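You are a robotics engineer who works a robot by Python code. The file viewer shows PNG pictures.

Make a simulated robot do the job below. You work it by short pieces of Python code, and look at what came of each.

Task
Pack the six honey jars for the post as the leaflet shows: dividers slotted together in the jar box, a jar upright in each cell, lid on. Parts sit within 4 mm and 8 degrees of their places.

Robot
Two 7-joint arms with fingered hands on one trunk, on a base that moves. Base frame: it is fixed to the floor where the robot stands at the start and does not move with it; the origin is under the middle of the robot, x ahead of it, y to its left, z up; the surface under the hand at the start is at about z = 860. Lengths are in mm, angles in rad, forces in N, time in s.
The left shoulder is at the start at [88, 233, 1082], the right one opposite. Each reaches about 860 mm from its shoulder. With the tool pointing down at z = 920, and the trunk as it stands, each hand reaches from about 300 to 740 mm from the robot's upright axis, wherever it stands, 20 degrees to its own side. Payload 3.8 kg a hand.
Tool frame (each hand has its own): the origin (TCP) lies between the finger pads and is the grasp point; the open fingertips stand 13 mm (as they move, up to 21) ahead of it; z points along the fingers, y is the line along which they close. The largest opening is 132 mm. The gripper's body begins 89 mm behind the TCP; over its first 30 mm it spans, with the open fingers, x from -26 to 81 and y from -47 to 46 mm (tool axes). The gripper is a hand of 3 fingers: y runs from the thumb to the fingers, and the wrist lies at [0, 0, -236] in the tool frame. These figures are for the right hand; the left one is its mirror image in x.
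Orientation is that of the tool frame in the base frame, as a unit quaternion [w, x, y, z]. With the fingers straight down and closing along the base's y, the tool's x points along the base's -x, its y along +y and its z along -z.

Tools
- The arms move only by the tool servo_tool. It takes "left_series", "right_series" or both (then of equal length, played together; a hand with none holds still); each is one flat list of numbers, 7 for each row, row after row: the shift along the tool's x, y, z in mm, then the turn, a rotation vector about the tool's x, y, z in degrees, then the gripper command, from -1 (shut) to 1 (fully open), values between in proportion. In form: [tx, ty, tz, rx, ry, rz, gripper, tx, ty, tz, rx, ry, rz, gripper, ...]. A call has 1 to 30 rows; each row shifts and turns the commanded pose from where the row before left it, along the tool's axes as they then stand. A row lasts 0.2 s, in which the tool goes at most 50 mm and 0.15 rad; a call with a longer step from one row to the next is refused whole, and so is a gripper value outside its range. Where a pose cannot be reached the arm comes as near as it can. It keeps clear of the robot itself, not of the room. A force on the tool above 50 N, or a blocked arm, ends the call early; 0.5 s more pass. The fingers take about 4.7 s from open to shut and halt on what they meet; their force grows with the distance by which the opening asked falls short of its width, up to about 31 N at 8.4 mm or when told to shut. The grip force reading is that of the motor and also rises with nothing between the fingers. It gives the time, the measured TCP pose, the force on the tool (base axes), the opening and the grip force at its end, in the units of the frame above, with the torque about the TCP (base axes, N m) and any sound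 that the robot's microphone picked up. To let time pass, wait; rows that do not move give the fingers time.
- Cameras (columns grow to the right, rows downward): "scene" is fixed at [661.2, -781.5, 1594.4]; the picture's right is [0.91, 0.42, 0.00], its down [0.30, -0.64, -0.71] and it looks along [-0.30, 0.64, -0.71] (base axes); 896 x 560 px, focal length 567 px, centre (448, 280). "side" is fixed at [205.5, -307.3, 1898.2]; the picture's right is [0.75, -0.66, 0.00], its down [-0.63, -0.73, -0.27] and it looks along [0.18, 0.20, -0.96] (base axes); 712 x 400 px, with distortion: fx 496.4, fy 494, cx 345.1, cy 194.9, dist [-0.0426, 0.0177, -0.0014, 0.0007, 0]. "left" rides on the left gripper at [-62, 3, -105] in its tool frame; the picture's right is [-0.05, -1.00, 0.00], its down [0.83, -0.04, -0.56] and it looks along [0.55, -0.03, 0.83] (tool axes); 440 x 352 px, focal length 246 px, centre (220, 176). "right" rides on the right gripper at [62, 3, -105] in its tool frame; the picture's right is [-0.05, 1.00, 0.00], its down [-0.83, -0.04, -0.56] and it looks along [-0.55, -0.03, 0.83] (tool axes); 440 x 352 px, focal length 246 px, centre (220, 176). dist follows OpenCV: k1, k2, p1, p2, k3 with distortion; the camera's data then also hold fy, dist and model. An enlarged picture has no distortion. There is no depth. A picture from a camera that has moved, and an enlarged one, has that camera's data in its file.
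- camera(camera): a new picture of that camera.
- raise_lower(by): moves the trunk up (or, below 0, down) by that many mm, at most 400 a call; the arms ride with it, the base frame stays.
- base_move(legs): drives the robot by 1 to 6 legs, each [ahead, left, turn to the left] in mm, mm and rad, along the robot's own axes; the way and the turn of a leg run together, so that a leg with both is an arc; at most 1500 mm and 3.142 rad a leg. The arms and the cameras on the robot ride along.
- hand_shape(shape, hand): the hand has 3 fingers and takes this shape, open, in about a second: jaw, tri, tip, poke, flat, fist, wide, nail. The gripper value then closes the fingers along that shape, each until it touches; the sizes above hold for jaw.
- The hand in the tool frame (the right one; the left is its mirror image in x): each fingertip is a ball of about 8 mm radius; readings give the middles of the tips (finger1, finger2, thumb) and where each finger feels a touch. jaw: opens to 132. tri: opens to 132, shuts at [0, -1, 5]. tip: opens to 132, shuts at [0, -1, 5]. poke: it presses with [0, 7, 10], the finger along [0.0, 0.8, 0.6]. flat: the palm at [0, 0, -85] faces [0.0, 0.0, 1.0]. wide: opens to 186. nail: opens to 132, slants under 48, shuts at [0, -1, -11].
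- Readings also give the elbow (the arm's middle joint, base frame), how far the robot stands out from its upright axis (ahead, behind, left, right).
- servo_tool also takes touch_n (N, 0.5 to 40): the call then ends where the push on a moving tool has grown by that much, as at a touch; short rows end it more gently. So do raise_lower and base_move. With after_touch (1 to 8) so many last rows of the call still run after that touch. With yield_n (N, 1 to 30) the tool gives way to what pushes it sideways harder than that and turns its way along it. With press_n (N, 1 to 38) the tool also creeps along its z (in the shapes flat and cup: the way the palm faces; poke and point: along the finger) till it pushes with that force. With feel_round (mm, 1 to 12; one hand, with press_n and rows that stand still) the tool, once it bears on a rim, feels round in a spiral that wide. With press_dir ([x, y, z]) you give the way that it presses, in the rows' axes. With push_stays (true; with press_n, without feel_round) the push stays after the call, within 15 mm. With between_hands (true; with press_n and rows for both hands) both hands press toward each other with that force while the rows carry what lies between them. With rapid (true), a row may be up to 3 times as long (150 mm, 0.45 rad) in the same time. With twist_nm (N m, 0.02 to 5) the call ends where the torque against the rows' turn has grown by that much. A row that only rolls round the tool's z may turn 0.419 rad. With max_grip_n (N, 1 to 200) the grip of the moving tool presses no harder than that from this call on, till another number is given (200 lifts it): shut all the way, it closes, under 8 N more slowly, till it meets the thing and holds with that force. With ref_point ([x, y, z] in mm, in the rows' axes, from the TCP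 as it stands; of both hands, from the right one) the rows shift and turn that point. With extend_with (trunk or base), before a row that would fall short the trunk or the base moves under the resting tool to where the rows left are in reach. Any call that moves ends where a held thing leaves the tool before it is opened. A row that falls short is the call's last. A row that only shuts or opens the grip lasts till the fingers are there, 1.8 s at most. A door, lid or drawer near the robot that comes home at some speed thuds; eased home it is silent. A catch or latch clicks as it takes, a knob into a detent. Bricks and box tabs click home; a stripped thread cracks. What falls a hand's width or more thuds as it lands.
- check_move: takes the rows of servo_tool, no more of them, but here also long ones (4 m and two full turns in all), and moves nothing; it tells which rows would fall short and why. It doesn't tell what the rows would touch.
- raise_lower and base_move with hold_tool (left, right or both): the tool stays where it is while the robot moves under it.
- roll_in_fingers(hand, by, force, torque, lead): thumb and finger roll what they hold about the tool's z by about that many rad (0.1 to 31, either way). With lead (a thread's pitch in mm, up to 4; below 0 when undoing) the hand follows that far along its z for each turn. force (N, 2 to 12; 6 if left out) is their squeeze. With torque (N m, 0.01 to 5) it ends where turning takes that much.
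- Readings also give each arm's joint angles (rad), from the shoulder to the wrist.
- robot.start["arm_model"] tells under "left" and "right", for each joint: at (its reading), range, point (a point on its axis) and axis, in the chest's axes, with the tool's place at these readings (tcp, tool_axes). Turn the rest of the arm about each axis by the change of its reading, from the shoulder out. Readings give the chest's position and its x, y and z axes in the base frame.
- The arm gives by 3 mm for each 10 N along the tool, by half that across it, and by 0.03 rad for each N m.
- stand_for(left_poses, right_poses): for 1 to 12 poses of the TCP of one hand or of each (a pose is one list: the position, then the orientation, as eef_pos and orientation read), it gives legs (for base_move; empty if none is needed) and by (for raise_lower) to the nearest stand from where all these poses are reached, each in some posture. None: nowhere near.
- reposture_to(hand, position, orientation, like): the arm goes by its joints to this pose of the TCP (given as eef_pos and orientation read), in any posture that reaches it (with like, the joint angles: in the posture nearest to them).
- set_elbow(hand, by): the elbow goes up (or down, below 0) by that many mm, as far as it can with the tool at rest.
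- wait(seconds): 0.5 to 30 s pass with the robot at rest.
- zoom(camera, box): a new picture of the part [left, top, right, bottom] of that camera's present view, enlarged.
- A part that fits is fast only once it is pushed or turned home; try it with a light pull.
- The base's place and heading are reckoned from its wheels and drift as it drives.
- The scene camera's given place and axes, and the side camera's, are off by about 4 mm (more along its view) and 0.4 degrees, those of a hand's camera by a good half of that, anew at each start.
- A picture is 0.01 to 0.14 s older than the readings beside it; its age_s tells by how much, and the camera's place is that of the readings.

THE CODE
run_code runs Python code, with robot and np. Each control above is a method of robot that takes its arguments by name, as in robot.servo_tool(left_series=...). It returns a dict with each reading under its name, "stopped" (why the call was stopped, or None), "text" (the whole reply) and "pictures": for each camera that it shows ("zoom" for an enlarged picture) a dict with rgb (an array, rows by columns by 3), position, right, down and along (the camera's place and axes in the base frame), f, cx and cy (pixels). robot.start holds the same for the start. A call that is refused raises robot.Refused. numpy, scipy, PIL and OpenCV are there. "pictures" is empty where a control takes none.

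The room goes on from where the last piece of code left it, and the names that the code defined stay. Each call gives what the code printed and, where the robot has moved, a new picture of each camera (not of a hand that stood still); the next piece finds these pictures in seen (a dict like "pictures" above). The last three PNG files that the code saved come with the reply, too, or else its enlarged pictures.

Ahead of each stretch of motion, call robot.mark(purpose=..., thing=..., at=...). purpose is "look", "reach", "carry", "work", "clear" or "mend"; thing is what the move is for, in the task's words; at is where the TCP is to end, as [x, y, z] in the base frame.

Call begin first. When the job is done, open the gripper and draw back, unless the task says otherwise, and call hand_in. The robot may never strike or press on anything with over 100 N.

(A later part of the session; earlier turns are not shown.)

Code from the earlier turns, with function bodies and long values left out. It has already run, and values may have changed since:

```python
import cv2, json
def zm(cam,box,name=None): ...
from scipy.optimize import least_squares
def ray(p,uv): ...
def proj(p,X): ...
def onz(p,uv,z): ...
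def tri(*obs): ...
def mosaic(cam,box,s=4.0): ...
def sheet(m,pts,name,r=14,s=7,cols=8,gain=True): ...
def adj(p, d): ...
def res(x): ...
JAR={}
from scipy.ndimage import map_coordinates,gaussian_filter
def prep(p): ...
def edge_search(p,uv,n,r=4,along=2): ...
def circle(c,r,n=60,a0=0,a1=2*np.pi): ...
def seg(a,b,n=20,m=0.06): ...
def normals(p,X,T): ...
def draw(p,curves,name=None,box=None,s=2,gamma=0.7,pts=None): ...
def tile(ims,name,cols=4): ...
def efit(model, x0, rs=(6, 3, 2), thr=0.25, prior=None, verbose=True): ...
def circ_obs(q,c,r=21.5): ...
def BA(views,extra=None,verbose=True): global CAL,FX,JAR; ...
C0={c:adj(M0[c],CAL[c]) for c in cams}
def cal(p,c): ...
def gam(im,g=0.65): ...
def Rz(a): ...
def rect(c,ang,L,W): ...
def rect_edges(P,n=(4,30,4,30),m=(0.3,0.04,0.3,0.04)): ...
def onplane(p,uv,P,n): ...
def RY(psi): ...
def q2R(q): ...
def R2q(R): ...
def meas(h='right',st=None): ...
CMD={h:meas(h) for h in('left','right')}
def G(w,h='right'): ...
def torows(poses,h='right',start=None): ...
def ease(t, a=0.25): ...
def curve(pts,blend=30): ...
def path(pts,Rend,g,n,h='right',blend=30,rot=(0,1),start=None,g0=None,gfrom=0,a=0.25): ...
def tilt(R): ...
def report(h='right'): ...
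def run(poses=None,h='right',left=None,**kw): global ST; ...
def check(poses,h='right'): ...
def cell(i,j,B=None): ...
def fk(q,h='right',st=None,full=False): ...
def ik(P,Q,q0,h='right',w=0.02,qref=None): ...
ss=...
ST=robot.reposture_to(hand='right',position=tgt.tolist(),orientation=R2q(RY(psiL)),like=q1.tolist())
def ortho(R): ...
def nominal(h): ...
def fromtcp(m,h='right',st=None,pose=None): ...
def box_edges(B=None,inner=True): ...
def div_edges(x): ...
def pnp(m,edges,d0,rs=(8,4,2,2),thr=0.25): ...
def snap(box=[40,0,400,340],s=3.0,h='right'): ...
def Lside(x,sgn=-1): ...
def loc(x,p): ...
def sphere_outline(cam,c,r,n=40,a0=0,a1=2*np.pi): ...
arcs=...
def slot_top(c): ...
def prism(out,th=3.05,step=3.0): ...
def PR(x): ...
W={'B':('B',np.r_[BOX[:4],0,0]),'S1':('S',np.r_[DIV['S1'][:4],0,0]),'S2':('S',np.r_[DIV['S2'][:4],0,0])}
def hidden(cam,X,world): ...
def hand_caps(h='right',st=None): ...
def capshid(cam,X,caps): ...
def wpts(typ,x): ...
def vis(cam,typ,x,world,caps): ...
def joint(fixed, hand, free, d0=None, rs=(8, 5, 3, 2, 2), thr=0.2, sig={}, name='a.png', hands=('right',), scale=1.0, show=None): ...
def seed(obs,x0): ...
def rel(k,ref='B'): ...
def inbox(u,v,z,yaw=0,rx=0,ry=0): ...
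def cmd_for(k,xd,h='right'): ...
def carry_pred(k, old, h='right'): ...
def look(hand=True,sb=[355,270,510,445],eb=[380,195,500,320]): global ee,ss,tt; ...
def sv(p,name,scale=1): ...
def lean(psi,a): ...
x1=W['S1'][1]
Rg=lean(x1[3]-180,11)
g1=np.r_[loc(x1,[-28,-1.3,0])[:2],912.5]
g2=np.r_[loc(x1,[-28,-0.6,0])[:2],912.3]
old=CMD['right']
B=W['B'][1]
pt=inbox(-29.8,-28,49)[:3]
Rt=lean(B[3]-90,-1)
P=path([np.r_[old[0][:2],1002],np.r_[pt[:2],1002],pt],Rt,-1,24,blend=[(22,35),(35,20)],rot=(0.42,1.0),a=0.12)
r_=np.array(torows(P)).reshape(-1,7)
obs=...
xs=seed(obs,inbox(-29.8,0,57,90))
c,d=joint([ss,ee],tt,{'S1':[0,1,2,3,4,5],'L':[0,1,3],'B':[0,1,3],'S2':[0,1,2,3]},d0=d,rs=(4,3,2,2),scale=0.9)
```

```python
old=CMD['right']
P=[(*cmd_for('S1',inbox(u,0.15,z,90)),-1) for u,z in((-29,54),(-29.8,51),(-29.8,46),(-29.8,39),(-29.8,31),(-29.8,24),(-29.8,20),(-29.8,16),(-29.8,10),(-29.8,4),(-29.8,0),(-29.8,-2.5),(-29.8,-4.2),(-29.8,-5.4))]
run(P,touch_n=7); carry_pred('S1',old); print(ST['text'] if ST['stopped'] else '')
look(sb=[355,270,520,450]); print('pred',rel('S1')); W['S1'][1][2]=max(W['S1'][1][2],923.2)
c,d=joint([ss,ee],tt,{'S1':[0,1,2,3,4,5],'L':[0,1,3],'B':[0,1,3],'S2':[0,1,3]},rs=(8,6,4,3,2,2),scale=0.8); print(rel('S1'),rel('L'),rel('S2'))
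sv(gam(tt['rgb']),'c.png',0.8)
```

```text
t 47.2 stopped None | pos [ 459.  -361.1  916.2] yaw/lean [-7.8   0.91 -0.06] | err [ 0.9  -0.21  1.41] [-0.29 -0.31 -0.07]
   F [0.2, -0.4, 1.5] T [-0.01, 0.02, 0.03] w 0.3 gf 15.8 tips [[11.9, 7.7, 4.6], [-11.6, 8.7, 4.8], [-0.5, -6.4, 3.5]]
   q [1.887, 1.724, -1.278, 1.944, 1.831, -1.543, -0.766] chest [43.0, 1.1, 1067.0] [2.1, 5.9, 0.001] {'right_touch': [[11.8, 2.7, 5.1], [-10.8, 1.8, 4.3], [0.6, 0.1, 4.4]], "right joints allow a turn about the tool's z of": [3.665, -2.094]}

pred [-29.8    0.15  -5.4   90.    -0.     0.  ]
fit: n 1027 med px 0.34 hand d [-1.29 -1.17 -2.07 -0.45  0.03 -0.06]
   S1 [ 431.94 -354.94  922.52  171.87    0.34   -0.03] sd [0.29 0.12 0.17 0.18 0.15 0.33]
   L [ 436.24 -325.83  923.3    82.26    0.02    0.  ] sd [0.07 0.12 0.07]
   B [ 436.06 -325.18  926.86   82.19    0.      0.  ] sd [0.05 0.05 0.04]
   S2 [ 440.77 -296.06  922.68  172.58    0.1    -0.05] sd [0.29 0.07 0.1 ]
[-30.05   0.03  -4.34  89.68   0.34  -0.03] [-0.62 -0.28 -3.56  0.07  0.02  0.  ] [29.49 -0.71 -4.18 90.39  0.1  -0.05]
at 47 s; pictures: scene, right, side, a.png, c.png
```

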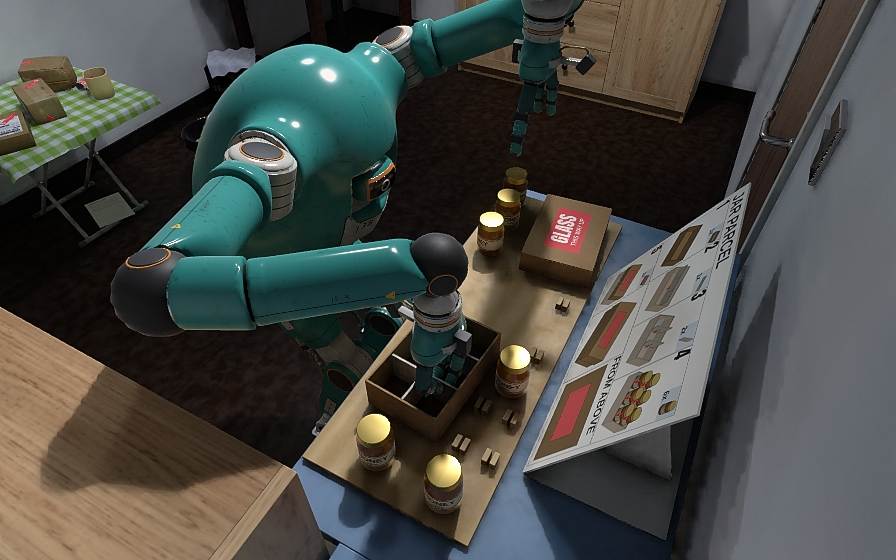

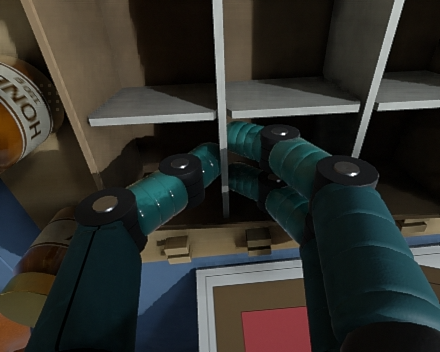

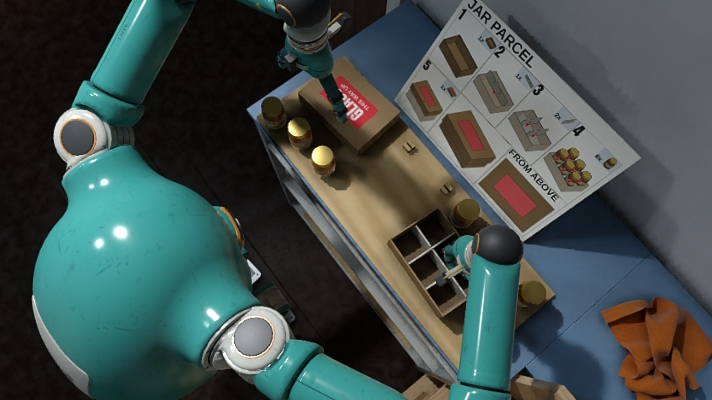

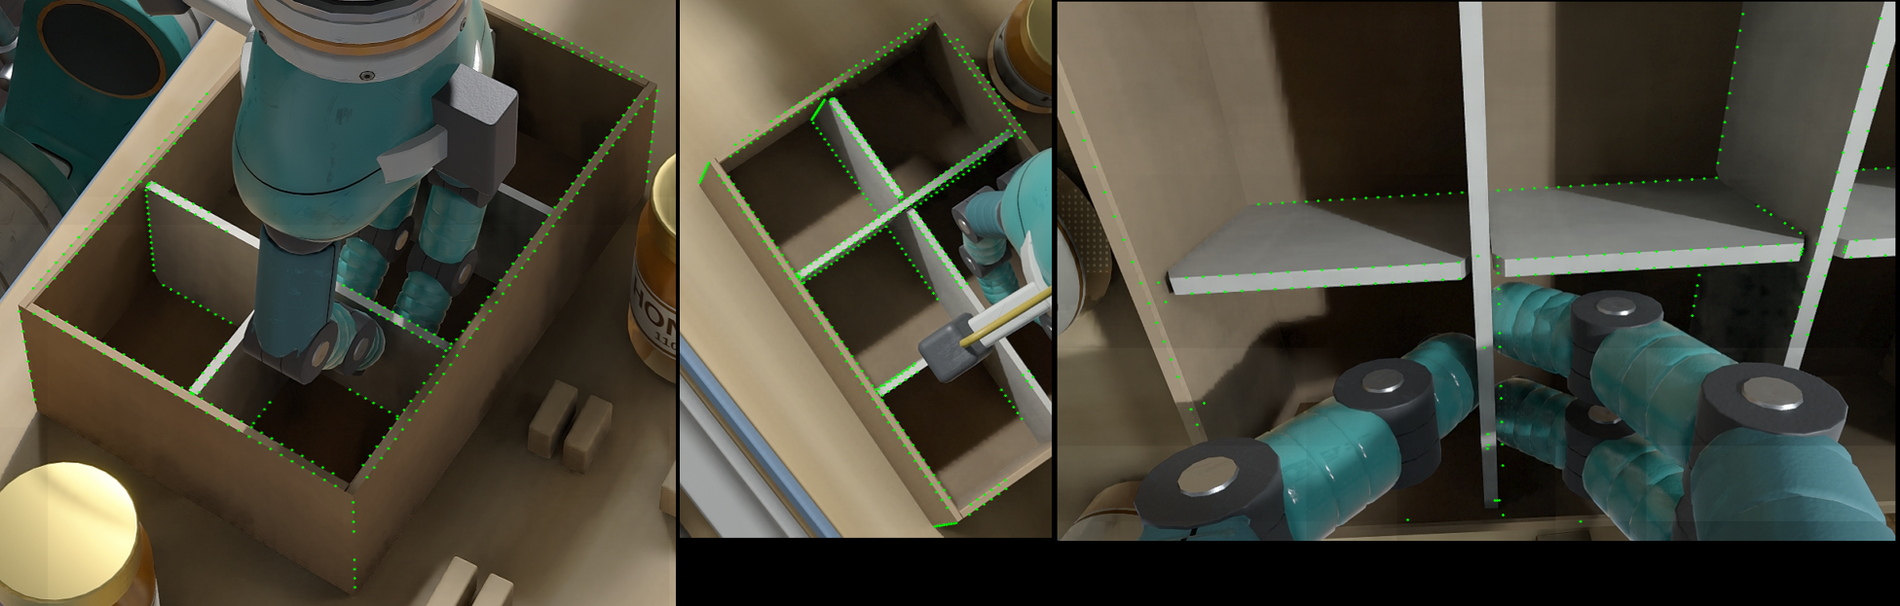

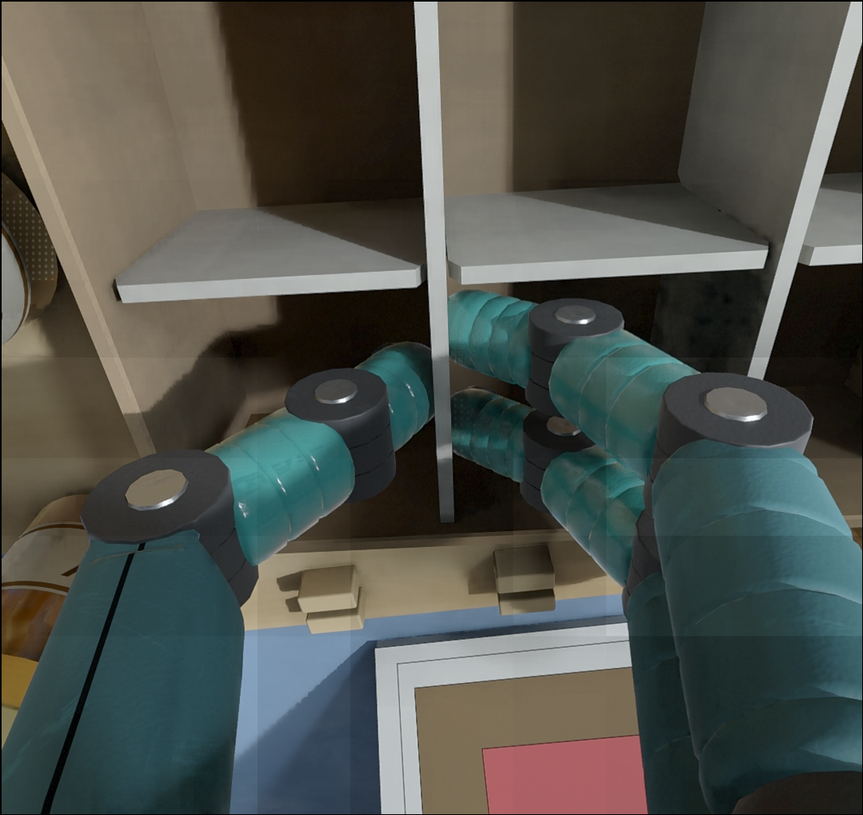

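```python
p0,R_=CMD['right']
robot.mark(purpose='work',thing='second short divider',at=(p0-[0,0,1.2]).tolist())
run([(p0-[0,0,1.2],R_,-1)])
p0,R_=CMD['right']
robot.mark(purpose='clear',thing='second short divider',at=(p0+[0,0,40]).tolist())
run([(p0,R_,G(14))])
RJ=RY(W['B'][1][3]-135); ZG=939.0
gp=np.r_[JAR['J5'][:2],ZG]
robot.mark(purpose='reach',thing='first honey jar',at=gp.tolist())
P=path([np.r_[p0[:2],992],np.r_[gp[:2],992],gp],RJ,G(62),18,blend=[(35,45),(40,22)],rot=(0.15,0.8),a=0.25,g0=G(14),gfrom=0.12); check(P)
print([(round(p[0][2]),round((p[2]+1)*66)) for p in P])
run(P)
look(sb=[345,270,520,500],eb=[380,195,530,350])
c,d=joint([ss,ee],None,{'S1':[0,1,2,3],'L':[0,1,2,3],'B':[0,1,3],'S2':[0,1,2,3]},rs=(3,2,2),scale=0.9); print(rel('S1'),rel('L'),rel('S2'))
sv(gam(tt['rgb']),'b.png',0.8); sv(gam(ss['rgb']),'c.png',0.8)
```

```text
t 47.6 stopped None | pos [ 459.1 -361.   916. ] yaw/lean [-7.8   0.91 -0.18] | err [ 1.   -0.11  2.41] [-0.29 -0.32 -0.19]
   F [-0.6, -0.5, 5.2] T [-0.04, 0.01, 0.01] w 0.3 gf 16.0 tips [[11.9, 7.7, 4.6], [-11.6, 8.7, 4.8], [-0.5, -6.4, 3.5]]
   q [1.887, 1.724, -1.278, 1.944, 1.829, -1.541, -0.766] chest [42.9, 1.2, 1067.0] [2.1, 5.9, 0.001] {'right_touch': [[12.5, 3.3, 5.2], [-10.6, 1.9, 4.4], [0.0, 0.3, 4.2]], "right joints allow a turn about the tool's z of": [3.665, -2.094]}
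t 49.2 stopped None | pos [ 458.9 -360.9  915.9] yaw/lean [-7.8   0.91 -0.06] | err [ 0.8  -0.01  2.31] [-0.29 -0.31 -0.07]
   F [0.0, -0.5, 0.1] T [-0.01, 0.04, 0.03] w 12.8 gf 0.1 tips [[12.2, 15.3, 5.0], [-12.1, 15.2, 4.5], [0.1, -16.4, 3.7]]
   q [1.887, 1.724, -1.276, 1.944, 1.831, -1.543, -0.764] chest [43.0, 1.1, 1067.0] [2.1, 5.9, 0.001] {'left_mean force': [0.19, -0.19, -0.07], 'right_mean force': [-0.14, -0.15, 0.67], "right joints allow a turn about the tool's z of": [3.665, -2.094]}
every row is in reach
right fingertips at the last pose, as now bent (base frame): [[424.0, -455.0, 934.0], [438.0, -474.0, 934.0], [406.0, -483.0, 935.0]]
[(915, 14), (921, 14), (930, 14), (943, 62), (960, 62), (975, 62), (987, 62), (991, 62), (992, 62), (992, 62), (992, 62), (990, 62), (983, 62), (969, 62), (956, 62), (946, 62), (941, 62), (939, 62)]
t 53.1 stopped None | pos [ 418.9 -472.8  939.2] yaw/lean [-52.82   0.15   0.05] | err [0.23 1.24 0.2 ] [-0.02  0.15  0.05]
   F [0.2, -0.6, 0.3] T [-0.03, -0.01, 0.02] w 61.4 gf 0.1 tips [[11.6, 39.6, 5.0], [-12.1, 39.2, 4.6], [0.6, -40.3, 4.4]]
   q [1.822, 1.983, -1.264, 1.855, 1.878, -1.573, -0.323] chest [43.0, 1.1, 1067.0] [2.1, 5.9, 0.001] {"right joints allow a turn about the tool's z of": [3.316, -2.618]}
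fit: n 1340 med px 0.35 hand d [-0.9  -0.5  -0.8  -0.28 -0.12 -0.11]
   S1 [ 432.15 -354.94  922.43  171.77    0.34   -0.03] sd [0.28 0.1  0.19 0.11]
   L [ 436.25 -325.89  923.25   82.32    0.02    0.  ] sd [0.04 0.09 0.12 0.05]
   B [ 436.11 -324.93  926.86   82.23    0.      0.  ] sd [0.04 0.07 0.05]
   S2 [ 440.2  -295.95  922.58  172.56    0.1    -0.05] sd [0.13 0.06 0.14 0.07]
[-30.27  -0.13  -4.44  89.54   0.34  -0.03] [-0.93 -0.26 -3.61  0.09  0.02  0.  ] [29.27 -0.13 -4.28 90.32  0.1  -0.05]
at 53 s; pictures: scene, right, side, a.png, b.png, c.png
```

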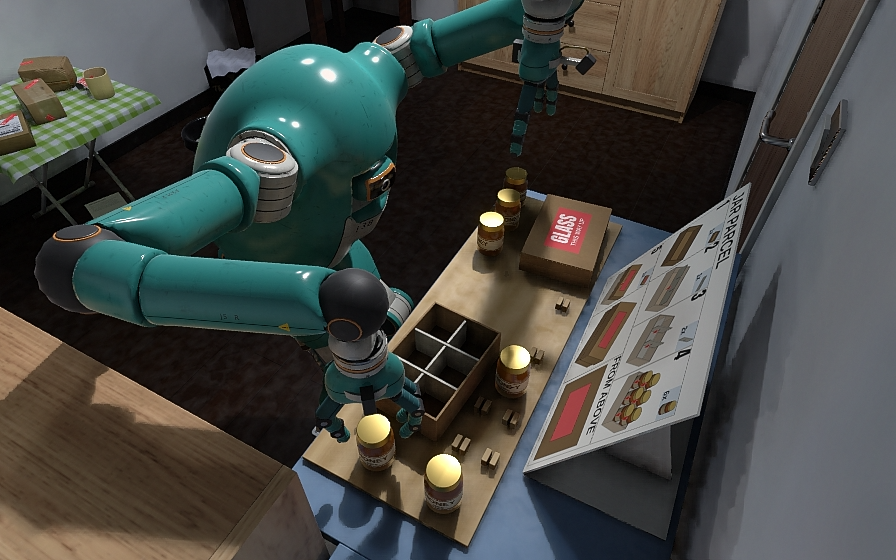

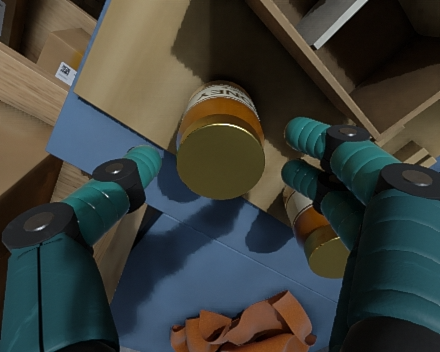

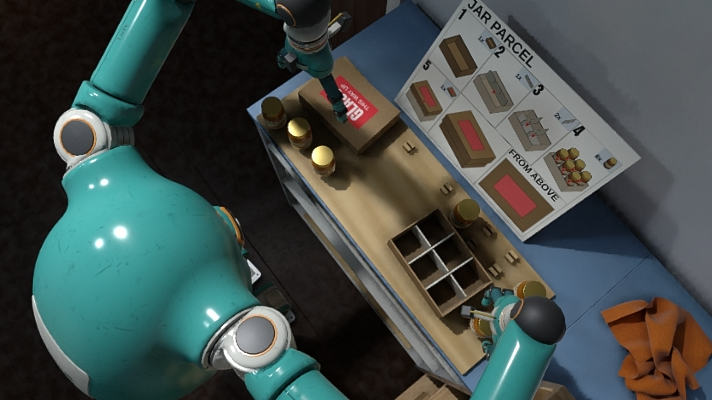

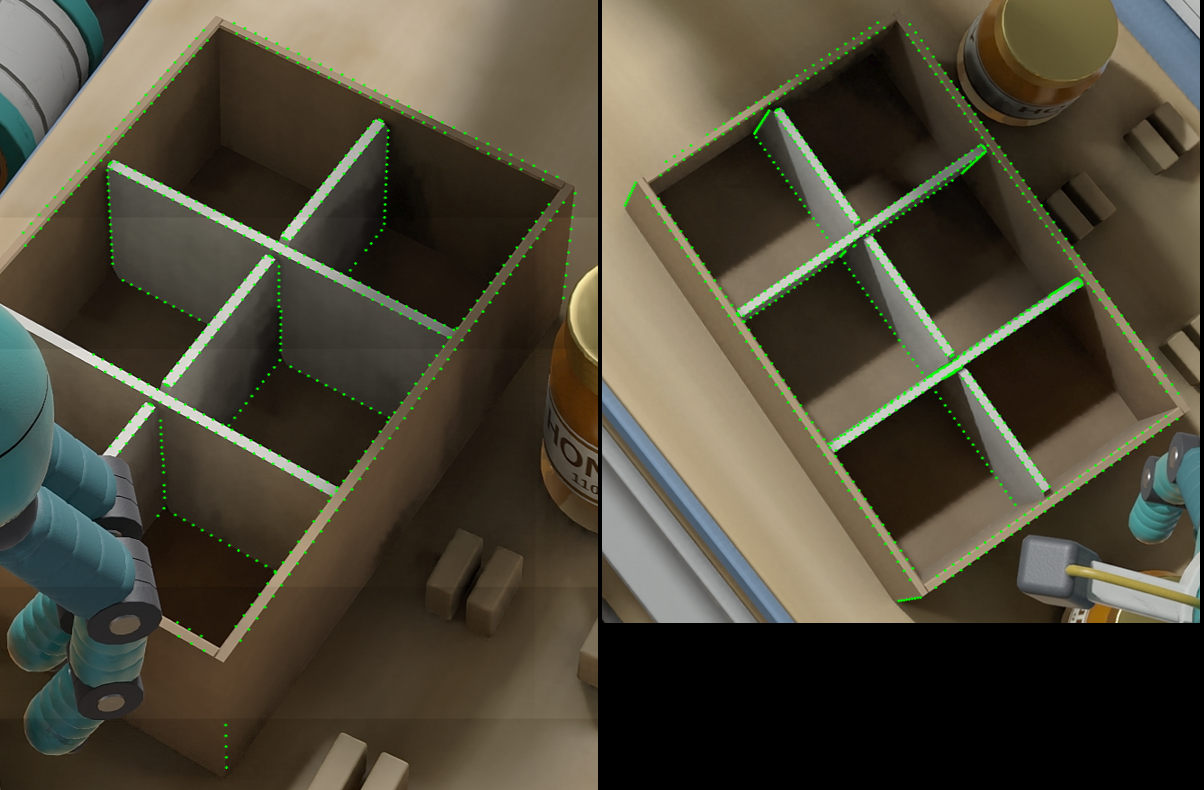

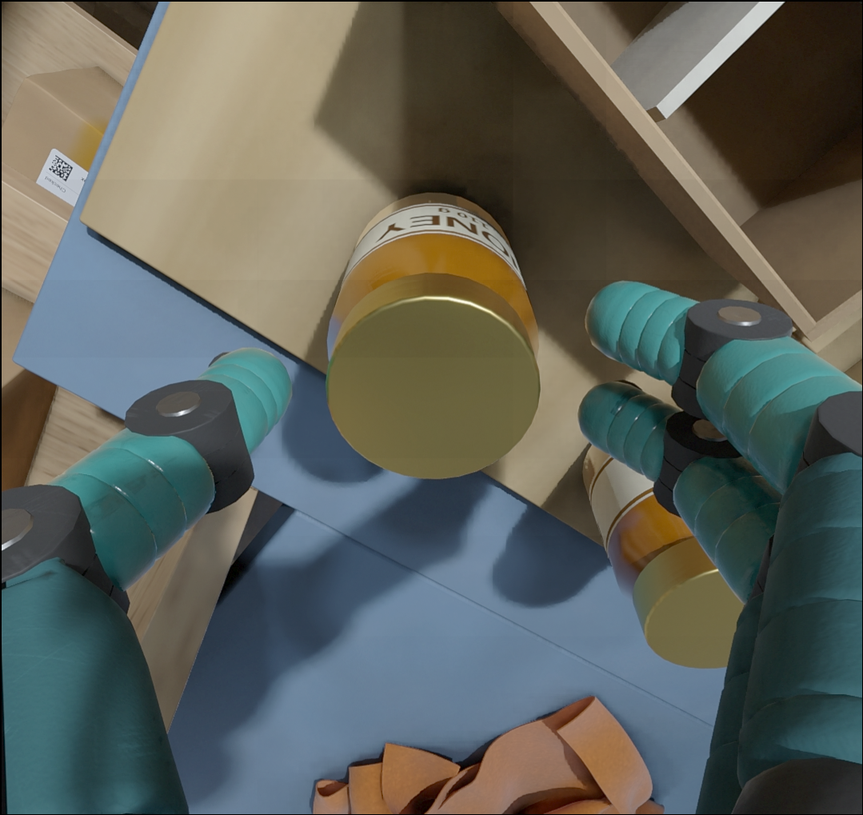

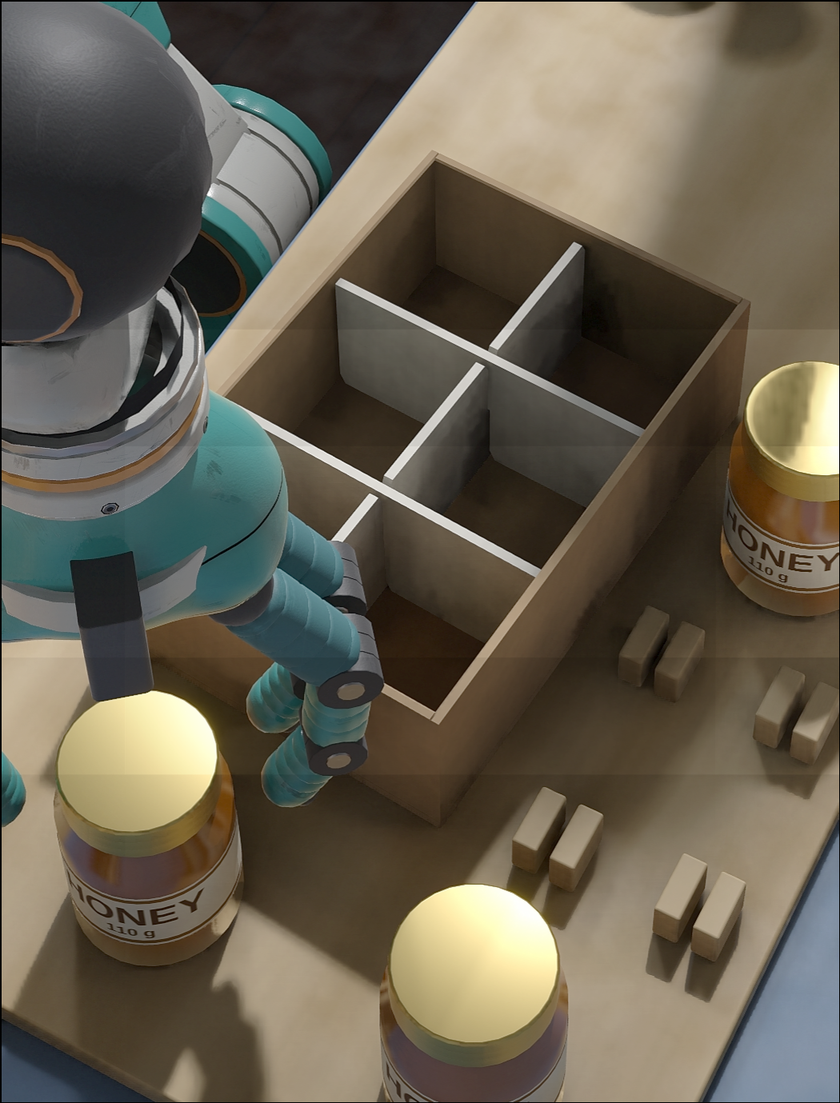

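```python
print('cabinet corner',tri((C0['scene'],(27,1249)),(C0['side'],(1115,1333))),'elbow',ST['right_elbow'])
c,d=joint([],tt,{},rs=(12,8,4,2),name=None)
p,R=meas(); tips=[p+R@np.array(t) for t in ST['right_fingertips']]
for t,(a,b),r0 in zip(tips,arcs,(7.5,7.5,8.5)):
    x=efit(lambda x:[(c,*sphere_outline(c,x[:3].copy(),r0,25,*a)),(ss,*sphere_outline(ss,x[:3].copy(),r0,25,*b))],t,rs=(9,5,3,2),verbose=False)
    print('tip in tool',R.T@(x[:3]-p),'rel jar top (tool axes)',R.T@(x[:3]-JAR['J5']))
# unwrap the jar's side
def unwrap(cam,j,r=25.1):
    pj,Rj=PR(W[j][1]); v=Rj.T@(cam['position']-pj); a=np.arctan2(v[1],v[0])+np.radians(np.linspace(-70,70,280)); z=np.linspace(-10,-75,520)
    A,Z=np.meshgrid(a,z); X=np.stack([r*np.cos(A),r*np.sin(A),Z],-1).reshape(-1,3)@Rj.T+pj; uv=proj(cam,X).reshape(*A.shape,2).astype(np.float32)-0.5
    return gam(cv2.remap(cam['rgb'],uv[...,0],uv[...,1],cv2.INTER_CUBIC)),z
ims=[]
for cam,j in((ss,'J5'),(c,'J5'),(C0['scene'],'J3'),(C0['right'],'J6'),(C0['scene'],'J4')):
    im,z=unwrap(cam,j); ims.append(im); pr=np.median(im[:,60:220,2].astype(float),1); g=np.gradient(gaussian_filter(pr,1.5))
    from scipy.signal import find_peaks
    pk=find_peaks(np.abs(g),height=np.abs(g).max()*0.35)[0]; print([(round(z[k],1),int(np.sign(g[k]))) for k in pk])
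sv(np.hstack(ims),'a.png')
```

```text
cabinet corner (array([ 383.97, -571.25,  973.71]), array([7.19, 7.19])) elbow [127.4, -541.5, 1167.7]
fit: n 156 med px 0.49 hand d [-0.71 -0.53 -0.03 -0.33 -0.06 -0.23]
tip in tool [11.81 37.8   3.63] rel jar top (tool axes) [12.65 38.73  5.37]
tip in tool [-11.06  38.54   3.73] rel jar top (tool axes) [-10.22  39.47   5.47]
tip in tool [  0.85 -40.31   5.45] rel jar top (tool axes) [  1.69 -39.38   7.19]
[(np.float64(-29.7), 1), (np.float64(-30.8), -1), (np.float64(-32.3), 1), (np.float64(-53.2), -1), (np.float64(-54.7), 1), (np.float64(-55.8), -1)]
[(np.float64(-27.4), 1), (np.float64(-29.0), -1), (np.float64(-30.3), 1), (np.float64(-33.9), -1), (np.float64(-34.9), 1), (np.float64(-40.8), -1), (np.float64(-41.6), 1), (np.float64(-51.0), -1), (np.float64(-52.2), 1), (np.float64(-53.6), -1)]
[(np.float64(-29.7), 1), (np.float64(-30.9), -1), (np.float64(-32.3), 1), (np.float64(-53.3), -1), (np.float64(-54.8), 1), (np.float64(-56.0), -1)]
[(np.float64(-29.3), 1), (np.float64(-30.7), -1), (np.float64(-32.0), 1), (np.float64(-35.5), -1), (np.float64(-44.3), 1), (np.float64(-53.1), -1), (np.float64(-54.5), 1), (np.float64(-55.7), -1)]
[(np.float64(-29.5), 1), (np.float64(-30.7), -1), (np.float64(-32.0), 1), (np.float64(-35.8), -1), (np.float64(-44.6), 1), (np.float64(-53.1), -1), (np.float64(-54.6), 1), (np.float64(-55.7), -1), (np.float64(-68.5), -1)]
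at 53 s; pictures: a.png
```

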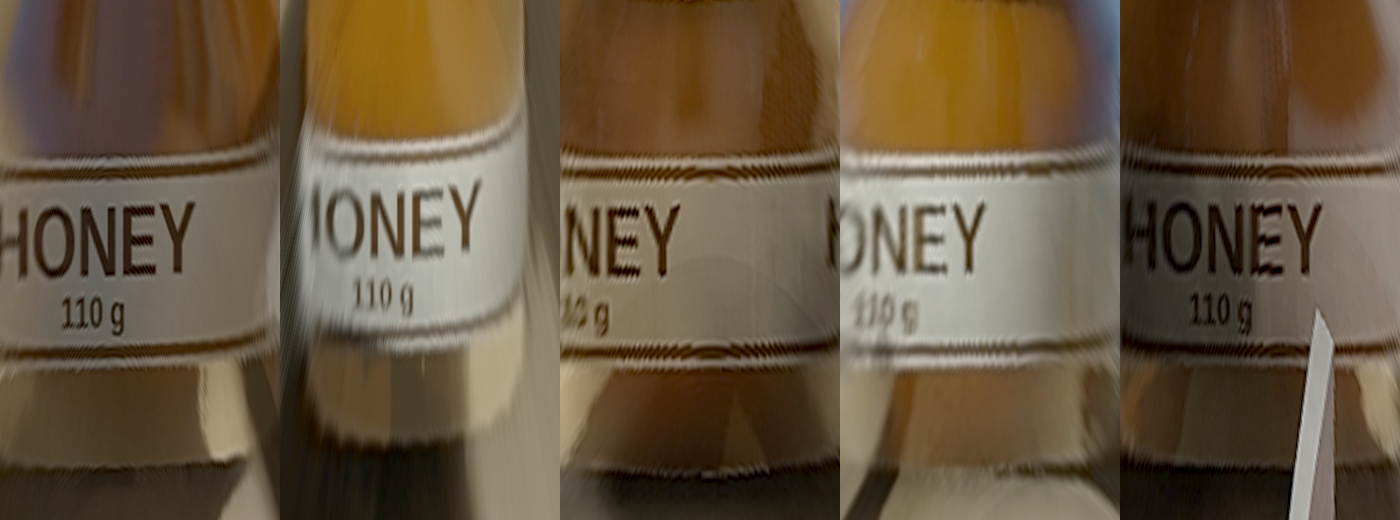

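```python
LAB=[24.3,-32.3,-54.8]
def lab_pts(x,a,z,r=None):
    p,R=PR(x); r=r or LAB[0]; return np.stack([r*np.cos(a),r*np.sin(a),z+0*a],-1)@R.T+p
def lab_obs(cam,j,x,caps,rng_=6):
    # finds the label's two dark lines, column by column
    p,R=PR(x); v=R.T@(cam['position']-p); am=np.arccos(min(1,24.3/np.hypot(v[0],v[1])))*0.75
    a=np.arctan2(v[1],v[0])+np.linspace(-am,am,30); g=np.sqrt(cam['rgb'][...,2].astype(np.float32)+4); out=[]
    others={k:w for k,w in W.items() if k!=j}
    for z0,sg in((LAB[1],1),(LAB[2],-1)):
        dz=np.arange(-rng_-4,rng_+4.01,0.1); prof=0
        for da in(-.03,0,.03):
            X=lab_pts(x,(a+da)[:,None]+0*dz[None],z0+dz[None]); uv=proj(cam,X.reshape(-1,3)).reshape(len(a),-1,2)-0.5
            prof=prof+map_coordinates(g,[uv[...,1],uv[...,0]],order=1,mode='nearest')/3
        t=np.arange(-4,4.01,0.1)*sg; tpl=np.where((np.abs(t)<0.7)|(t>1.9),0.,1.); tpl[t<-2.5]=np.nan; m=~np.isnan(tpl); tp=tpl[m]-tpl[m].mean(); tp/=np.linalg.norm(tp)
        win=np.lib.stride_tricks.sliding_window_view(prof,len(t),axis=1)[...,m]; win=win-win.mean(-1,keepdims=True); sc=win@tp/(np.linalg.norm(win,axis=-1)+1.0)
        i=sc.argmax(1); X0=lab_pts(x,a,z0); uv0=proj(cam,X0); H,Wd=g.shape
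        ok=(sc.max(1)>0.6)&~hidden(cam,X0,others)&~capshid(cam,X0,caps)&(uv0[:,0]>5)&(uv0[:,0]<Wd-5)&(uv0[:,1]>5)&(uv0[:,1]<H-5)
        q=proj(cam,lab_pts(x,a,z0-rng_+0.1*i)); tn=proj(cam,lab_pts(x,a+.01,z0))-uv0; tn/=np.linalg.norm(tn,axis=1)[:,None]
        out.append((a[ok],sg,q[ok],np.stack([tn[:,1],-tn[:,0]],1)[ok]))
    return out
O=[(cam,j,lab_obs(cam,j,W[j][1],[])) for cam,j in((ss,'J5'),(c,'J5'),(C0['scene'],'J3'),(C0['right'],'J6'),(C0['scene'],'J6'),(C0['side'],'J3'),(C0['side'],'J6'))]
s=least_squares(lambda y:np.concatenate([((proj(cam,lab_pts(W[j][1],a,y[1] if sg>0 else y[2],y[0]))-q)*n).sum(1) for cam,j,o in O for a,sg,q,n in o if len(a)]),LAB,loss='cauchy'); LAB=list(s.x); print(LAB,len(s.fun),np.median(np.abs(s.fun)))
def fitjar(j,cs,name='a.png'):
    caps=hand_caps(); x=W[j][1].copy(); xi=x.copy(); idx=[0,1,2,4,5]
    for r in(14,8,4,3):
        obs=[];ol=[]
        for c in cs:
            m=vis(c,'J',x,W,caps)
            if m.sum()>3:
                X,T=wpts('J',x); uv,n=normals(c,X[m],T[m]); q,g=edge_search(c,uv,n,r); ok=g>0.2; obs.append((c,np.where(m)[0][ok],q[ok],n[ok]))
            ol+=[(c,*o) for o in lab_obs(c,j,x,caps,9 if r>5 else 4) if len(o[0])]
        def f(y):
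            v=x.copy(); v[idx]=y; X=wpts('J',v)[0]
            return np.concatenate([((proj(c,X[i])-q)*n).sum(1) for c,i,q,n in obs if len(i)]+[((proj(c,lab_pts(v,a,LAB[1] if sg>0 else LAB[2]))-q)*n).sum(1) for c,a,sg,q,n in ol]+[(y-xi[idx])*0.3])
        s=least_squares(f,x[idx],loss='cauchy',f_scale=max(1,r/4)); x[idx]=s.x; W[j]=('J',x.copy())
    p,R=PR(x); pb,Rb=PR(W['B'][1])
    print(j,'n',len(s.fun),'label',[len(o[1]) for o in ol],'med',np.round(np.median(np.abs(s.fun)),2),'top',Rb.T@(p-pb),'bottom',Rb.T@(p-72*R[:,2]-pb),'tilt',x[4:])
    if name: tile([draw(c,[wpts('J',x)[0]]+[lab_pts(x,a,LAB[1] if sg>0 else LAB[2]) for cc,a,sg,q,n in ol if cc is c]+[lab_pts(x,np.linspace(0,6.28,24),-70,24)],s=1.2) for c in cs],name,len(cs))
CELLS={'J5':(-59.5,29.5),'J6':(-59.5,-29.6),'J4':(-0.3,29.5),'J3':(-0.3,-29.6),'J2':(59.1,29.5),'J1':(59.1,-29.6)}
def grip_carry(j,ztop,n,via=None):
    run([(*CMD['right'],-1)],max_grip_n=20)
    assert len(ST.get('right_touch',[]))==3 and 30<ST['right_grip_width']<46
    old=CMD['right']; tgt=inbox(*CELLS[j],72+7)[:3]; pt=old[0]+tgt-W[j][1][:3]
    robot.mark(purpose='carry',thing='honey jar',at=(pt-[0,0,61]).tolist())
    P=path([np.r_[old[0][:2],ztop]]+(via or [])+[np.r_[pt[:2],ztop],pt],old[1],-1,n,blend=[(25,35)]+[60]*len(via or [])+[(45,20)],a=0.3)
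    t=robot.check_move(right_series=torows(P))['text']; print(t); assert t.startswith('every row')
    run(P); carry_pred(j,old)
def see_jar(j):
    look(sb=[345,255,520,455]); w=W.pop(j); caps_=W
    c,d=joint([],tt,{},rs=(12,8,4,2),name=None); W[j]=w
    fitjar(j,[ss,ee,c]); return c
grip_carry('J5',1032,12); c=see_jar('J5')
```

```text
[np.float64(24.651364277671412), np.float64(-32.02539960820111), np.float64(-54.578729495733555)] 292 0.5253685475254501
t 54.9 stopped None | pos [ 418.9 -472.8  939.4] yaw/lean [-52.82   0.15   0.05] | err [0.23 1.24 0.4 ] [-0.02  0.15  0.05]
   F [-0.9, -0.8, -0.2] T [0.02, 0.01, 0.0] w 35.1 gf 19.9 tips [[11.7, 26.1, 4.5], [-11.6, 26.0, 5.0], [-0.5, -25.7, 3.4]]
   q [1.822, 1.983, -1.264, 1.855, 1.878, -1.573, -0.323] chest [43.0, 1.1, 1067.0] [2.1, 5.9, 0.001] {'left_mean force': [-0.07, 0.14, -0.07], 'right_mean force': [-0.33, -0.03, -0.01], 'right_touch': [[8.9, 20.4, 5.5], [-9.7, 21.7, 6.1], [1.2, -19.4, 4.0]], "right joints allow a turn about the tool's z of": [3.316, -2.618]}
every row is in reach
right fingertips at the last pose, as now bent (base frame): [[412.0, -354.0, 999.0], [427.0, -373.0, 999.0], [378.0, -395.0, 1000.0]]
t 57.6 stopped None | pos [ 399.8 -378.8 1003.4] yaw/lean [-52.82   0.15   0.05] | err [ 0.96  1.1  -0.53] [-0.02  0.15  0.05]
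   F [0.5, -0.2, -1.9] T [0.01, 0.02, -0.01] w 35.1 gf 19.9 tips [[11.7, 26.1, 4.5], [-11.6, 26.0, 5.0], [-0.5, -25.7, 3.4]]
   q [1.906, 1.887, -1.038, 2.021, 1.983, -1.773, 0.019] chest [43.1, 1.0, 1067.0] [2.1, 5.9, 0.001] {'right_touch': [[9.5, 21.4, 5.3], [-9.8, 21.3, 4.8], [1.5, -20.7, 4.0]], "right joints allow a turn about the tool's z of": [2.967, -2.967]}
fit: n 464 med px 0.42 hand d [-0.52 -1.64 -0.92 -0.42 -0.14 -0.16]
J5 n 235 label [30, 19, 6, 10, 30, 21] med 0.59 top [-56.69  28.01  78.74] bottom [-58.48  28.67   6.76] tilt [-1.34  0.71]
at 58 s; pictures: scene, right, side, a.png
```

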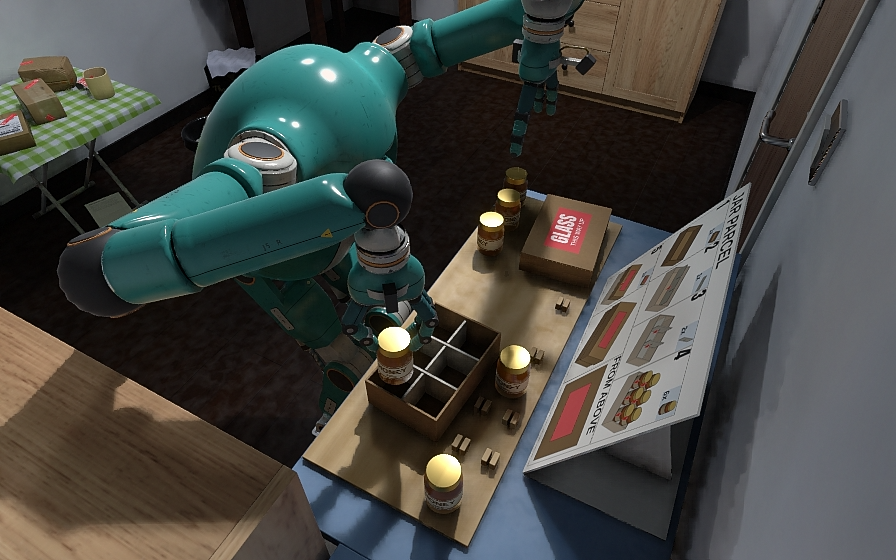

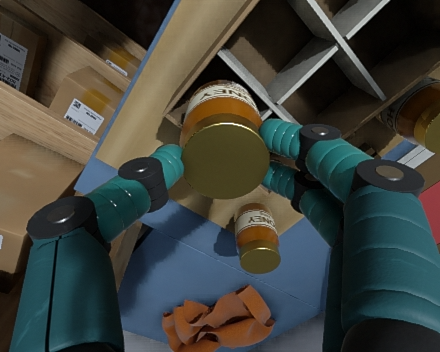

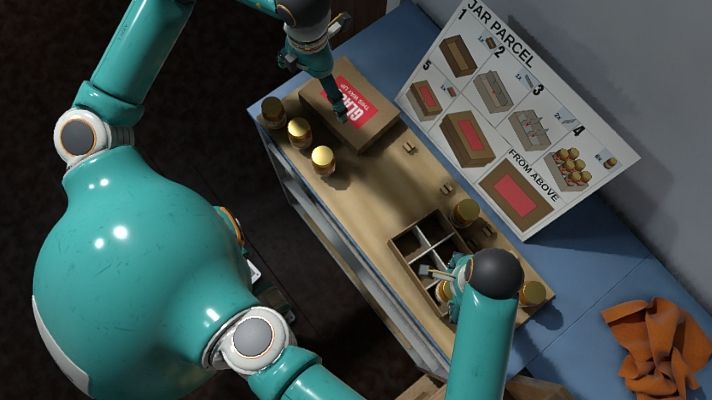

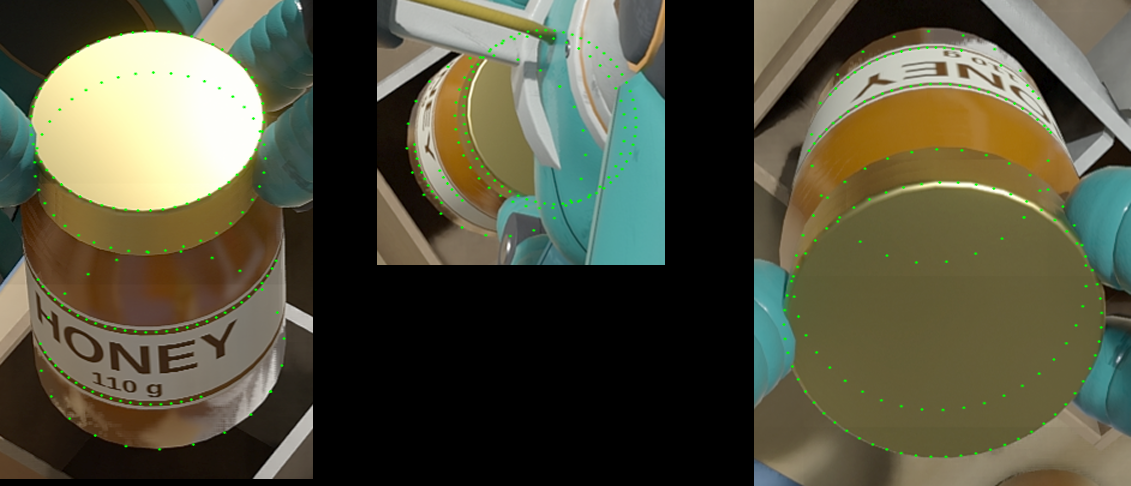

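```python
def lower_jar(j):
    old=CMD['right']; x=W[j][1]; pb,Rb=PR(W['B'][1]); z0=x[2]-pb[2]; P=[]
    for z,w in((z0-4,.6),(z0-11,1),(58,1),(48,1),(38,1),(29,1),(23,1),(19.8,1),(18,1),(16.7,1)):
        t=inbox(*CELLS[j],z); xd=np.r_[x[:2]+(t[:2]-x[:2])*w,t[2],x[3],x[4:]*(1-w)]; P.append((*cmd_for(j,xd),-1))
    run(P,touch_n=7); carry_pred(j,old)
    if not ST['stopped']: W[j][1][2]=pb[2]+17.7
    return see_jar(j)
c=lower_jar('J5')
```

```text
t 60.7 stopped None | pos [ 398.  -380.5  942.7] yaw/lean [-52.87   1.34  -0.92] | err [0.99 1.94 0.89] [-0.07 -0.   -0.21]
   F [0.5, -0.7, 0.5] T [-0.01, 0.0, -0.01] w 35.2 gf 19.9 tips [[12.2, 25.0, 5.4], [-11.6, 26.0, 5.0], [-0.5, -25.7, 3.4]]
   q [1.78, 1.948, -1.115, 2.112, 1.923, -1.553, -0.014] chest [43.1, 1.1, 1067.0] [2.1, 5.9, 0.001] {'right_touch': [[9.2, 19.3, 5.1], [-8.9, 20.4, 5.3], [1.4, -19.6, 4.7]], "right joints allow a turn about the tool's z of": [2.967, -2.967]}
fit: n 297 med px 0.52 hand d [-0.58 -0.83 -0.29 -0.28 -0.21 -0.14]
J5 n 137 label [4, 4, 16] med 0.57 top [-59.76  29.43  17.74] bottom [-60.52  29.01 -54.25] tilt [-0.64 -0.25]
at 61 s; pictures: scene, right, side, a.png
```

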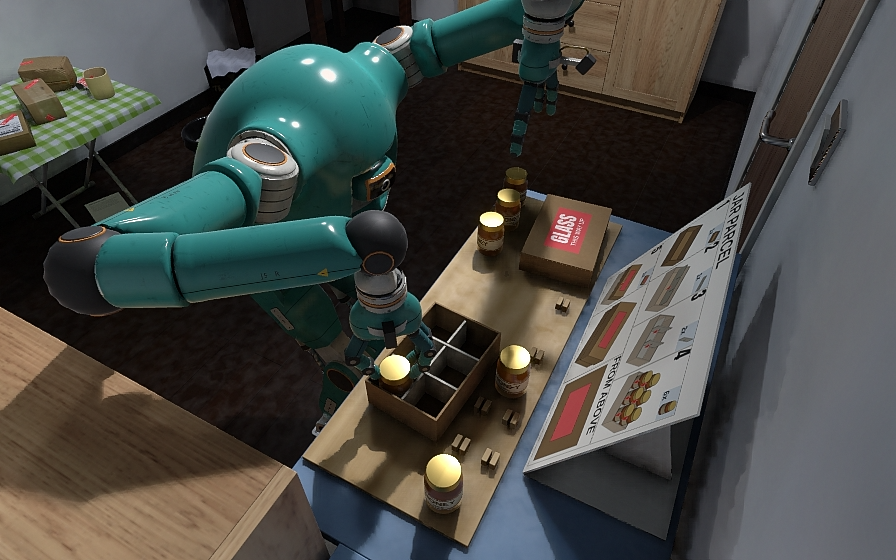

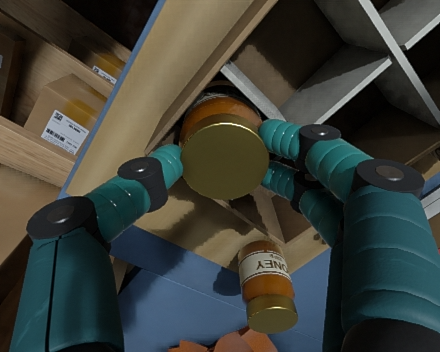

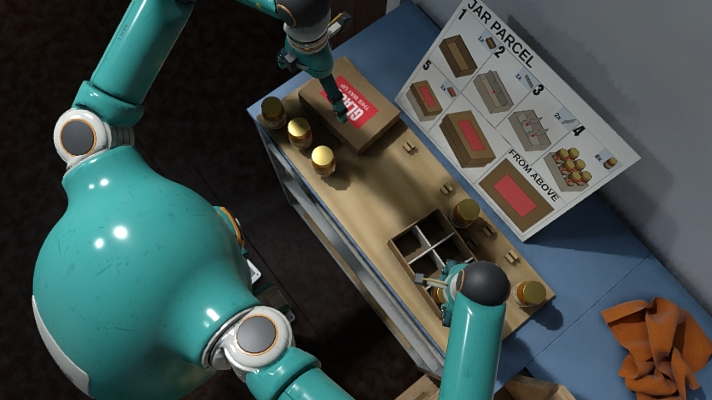

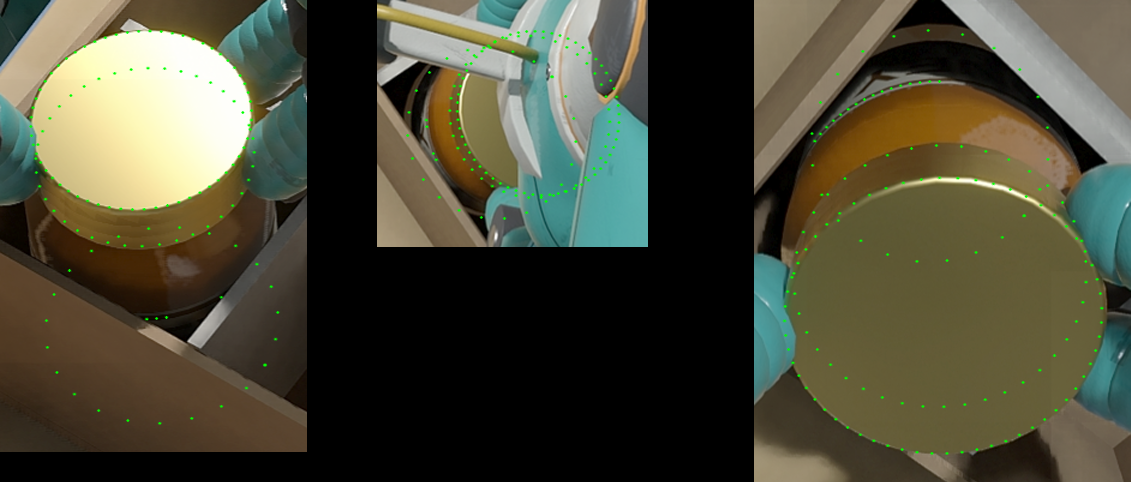

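```python
def release(w=50):
    p0,R_=CMD['right']; robot.mark(purpose='clear',thing='honey jar',at=(p0+[0,0,35]).tolist()); run([(p0,R_,G(w))])
def reach_jar(j,n,left=None,ztop=992):
    p0=CMD['right'][0]; gp=np.r_[W[j][1][:2],ZG]+RJ@np.array([-1.0,-1.8,0])
    robot.mark(purpose='reach',thing='honey jar',at=gp.tolist())
    P=path([np.r_[p0[:2],ztop],np.r_[gp[:2],ztop],gp],RJ,G(58),n,blend=[(24,45),(45,24)],rot=(0.15,0.8),a=0.35,g0=G(50),gfrom=0.15)
    kw={'left_series':torows(left,'left')} if left else {}
    t=robot.check_move(right_series=torows(P),**kw)['text']; print(t); assert t.startswith('every row')
    run(P,left=left)
release(); W['J5'][1][4:]=0
reach_jar('J6',11)
grip_carry('J6',1036,13); c=see_jar('J6')
```

```text
t 61.9 stopped None | pos [ 396.4 -381.6  941.4] yaw/lean [-52.87   1.34  -0.92] | err [-0.61  0.84 -0.41] [-0.07 -0.   -0.21]
   F [0.2, -0.3, 0.0] T [-0.02, 0.0, 0.02] w 50.1 gf 0.1 tips [[11.4, 33.1, 5.2], [-12.2, 33.0, 5.1], [-0.3, -34.1, 4.3]]
   q [1.778, 1.948, -1.117, 2.114, 1.922, -1.55, -0.014] chest [43.0, 1.1, 1067.0] [2.1, 5.9, 0.001] {'left_mean force': [-0.13, 0.16, 0.11], 'right_mean force': [-0.04, 0.22, 0.41], "right joints allow a turn about the tool's z of": [2.967, -2.967]}
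every row is in reach
right fingertips at the last pose, as now bent (base frame): [[544.0, -460.0, 934.0], [558.0, -479.0, 934.0], [498.0, -510.0, 935.0]]
t 64.6 stopped None | pos [ 524.3 -489.6  939.3] yaw/lean [-52.82  -0.1   -0.21] | err [-0.05  0.45  0.3 ] [-0.02 -0.1  -0.21]
   F [0.3, 0.9, 1.0] T [-0.02, -0.01, 0.0] w 57.3 gf 0.1 tips [[11.3, 35.2, 4.8], [-12.0, 38.1, 5.6], [0.0, -38.2, 3.9]]
   q [1.778, 1.641, -1.14, 1.389, 1.744, -1.691, -0.447] chest [43.1, 1.1, 1066.7] [2.1, 5.9, 0.001] {"right joints allow a turn about the tool's z of": [3.316, -2.443]}
t 66.2 stopped None | pos [ 524.1 -489.8  939.1] yaw/lean [-52.82  -0.1   -0.21] | err [-0.25  0.25  0.1 ] [-0.02 -0.1  -0.21]
   F [0.2, 0.1, 0.0] T [0.0, 0.01, 0.01] w 36.9 gf 20.0 tips [[12.0, 25.9, 5.2], [-12.1, 24.5, 4.7], [0.0, -25.9, 3.9]]
   q [1.778, 1.642, -1.14, 1.389, 1.744, -1.691, -0.447] chest [43.2, 1.0, 1066.7] [2.1, 5.9, 0.001] {'left_mean force': [0.14, -0.01, -0.01], 'right_mean force': [0.28, -0.01, 0.08], 'right_touch': [[9.6, 21.1, 5.4], [-10.6, 20.1, 4.9], [-0.1, -19.7, 4.7]], "right joints allow a turn about the tool's z of": [3.316, -2.443]}
every row is in reach
right fingertips at the last pose, as now bent (base frame): [[471.0, -364.0, 999.0], [484.0, -384.0, 999.0], [436.0, -405.0, 1000.0]]
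t 69.2 stopped None | pos [ 458.3 -389.5 1003.8] yaw/lean [-52.82  -0.1   -0.21] | err [ 1.73  0.27 -0.2 ] [-0.02 -0.1  -0.21]
   F [0.0, -0.7, -1.4] T [0.01, -0.03, 0.01] w 36.9 gf 19.6 tips [[12.0, 25.9, 5.2], [-12.1, 24.5, 4.7], [0.0, -25.9, 3.9]]
   q [1.909, 1.73, -1.051, 1.799, 1.885, -1.82, -0.056] chest [43.2, 1.0, 1066.7] [2.1, 5.9, 0.001] {'right_touch': [[9.9, 21.6, 4.8], [-9.1, 19.9, 5.4], [0.3, -19.3, 3.9]], "right joints allow a turn about the tool's z of": [2.967, -2.967]}
fit: n 437 med px 0.52 hand d [-0.36 -1.27 -1.54 -0.35 -0.27 -0.23]
J6 n 254 label [30, 27, 19, 5, 30, 15] med 0.5 top [-58.34 -30.15  79.57] bottom [-59.28 -30.3    7.58] tilt [-0.75 -0.01]
at 69 s; pictures: scene, right, side, a.png
```

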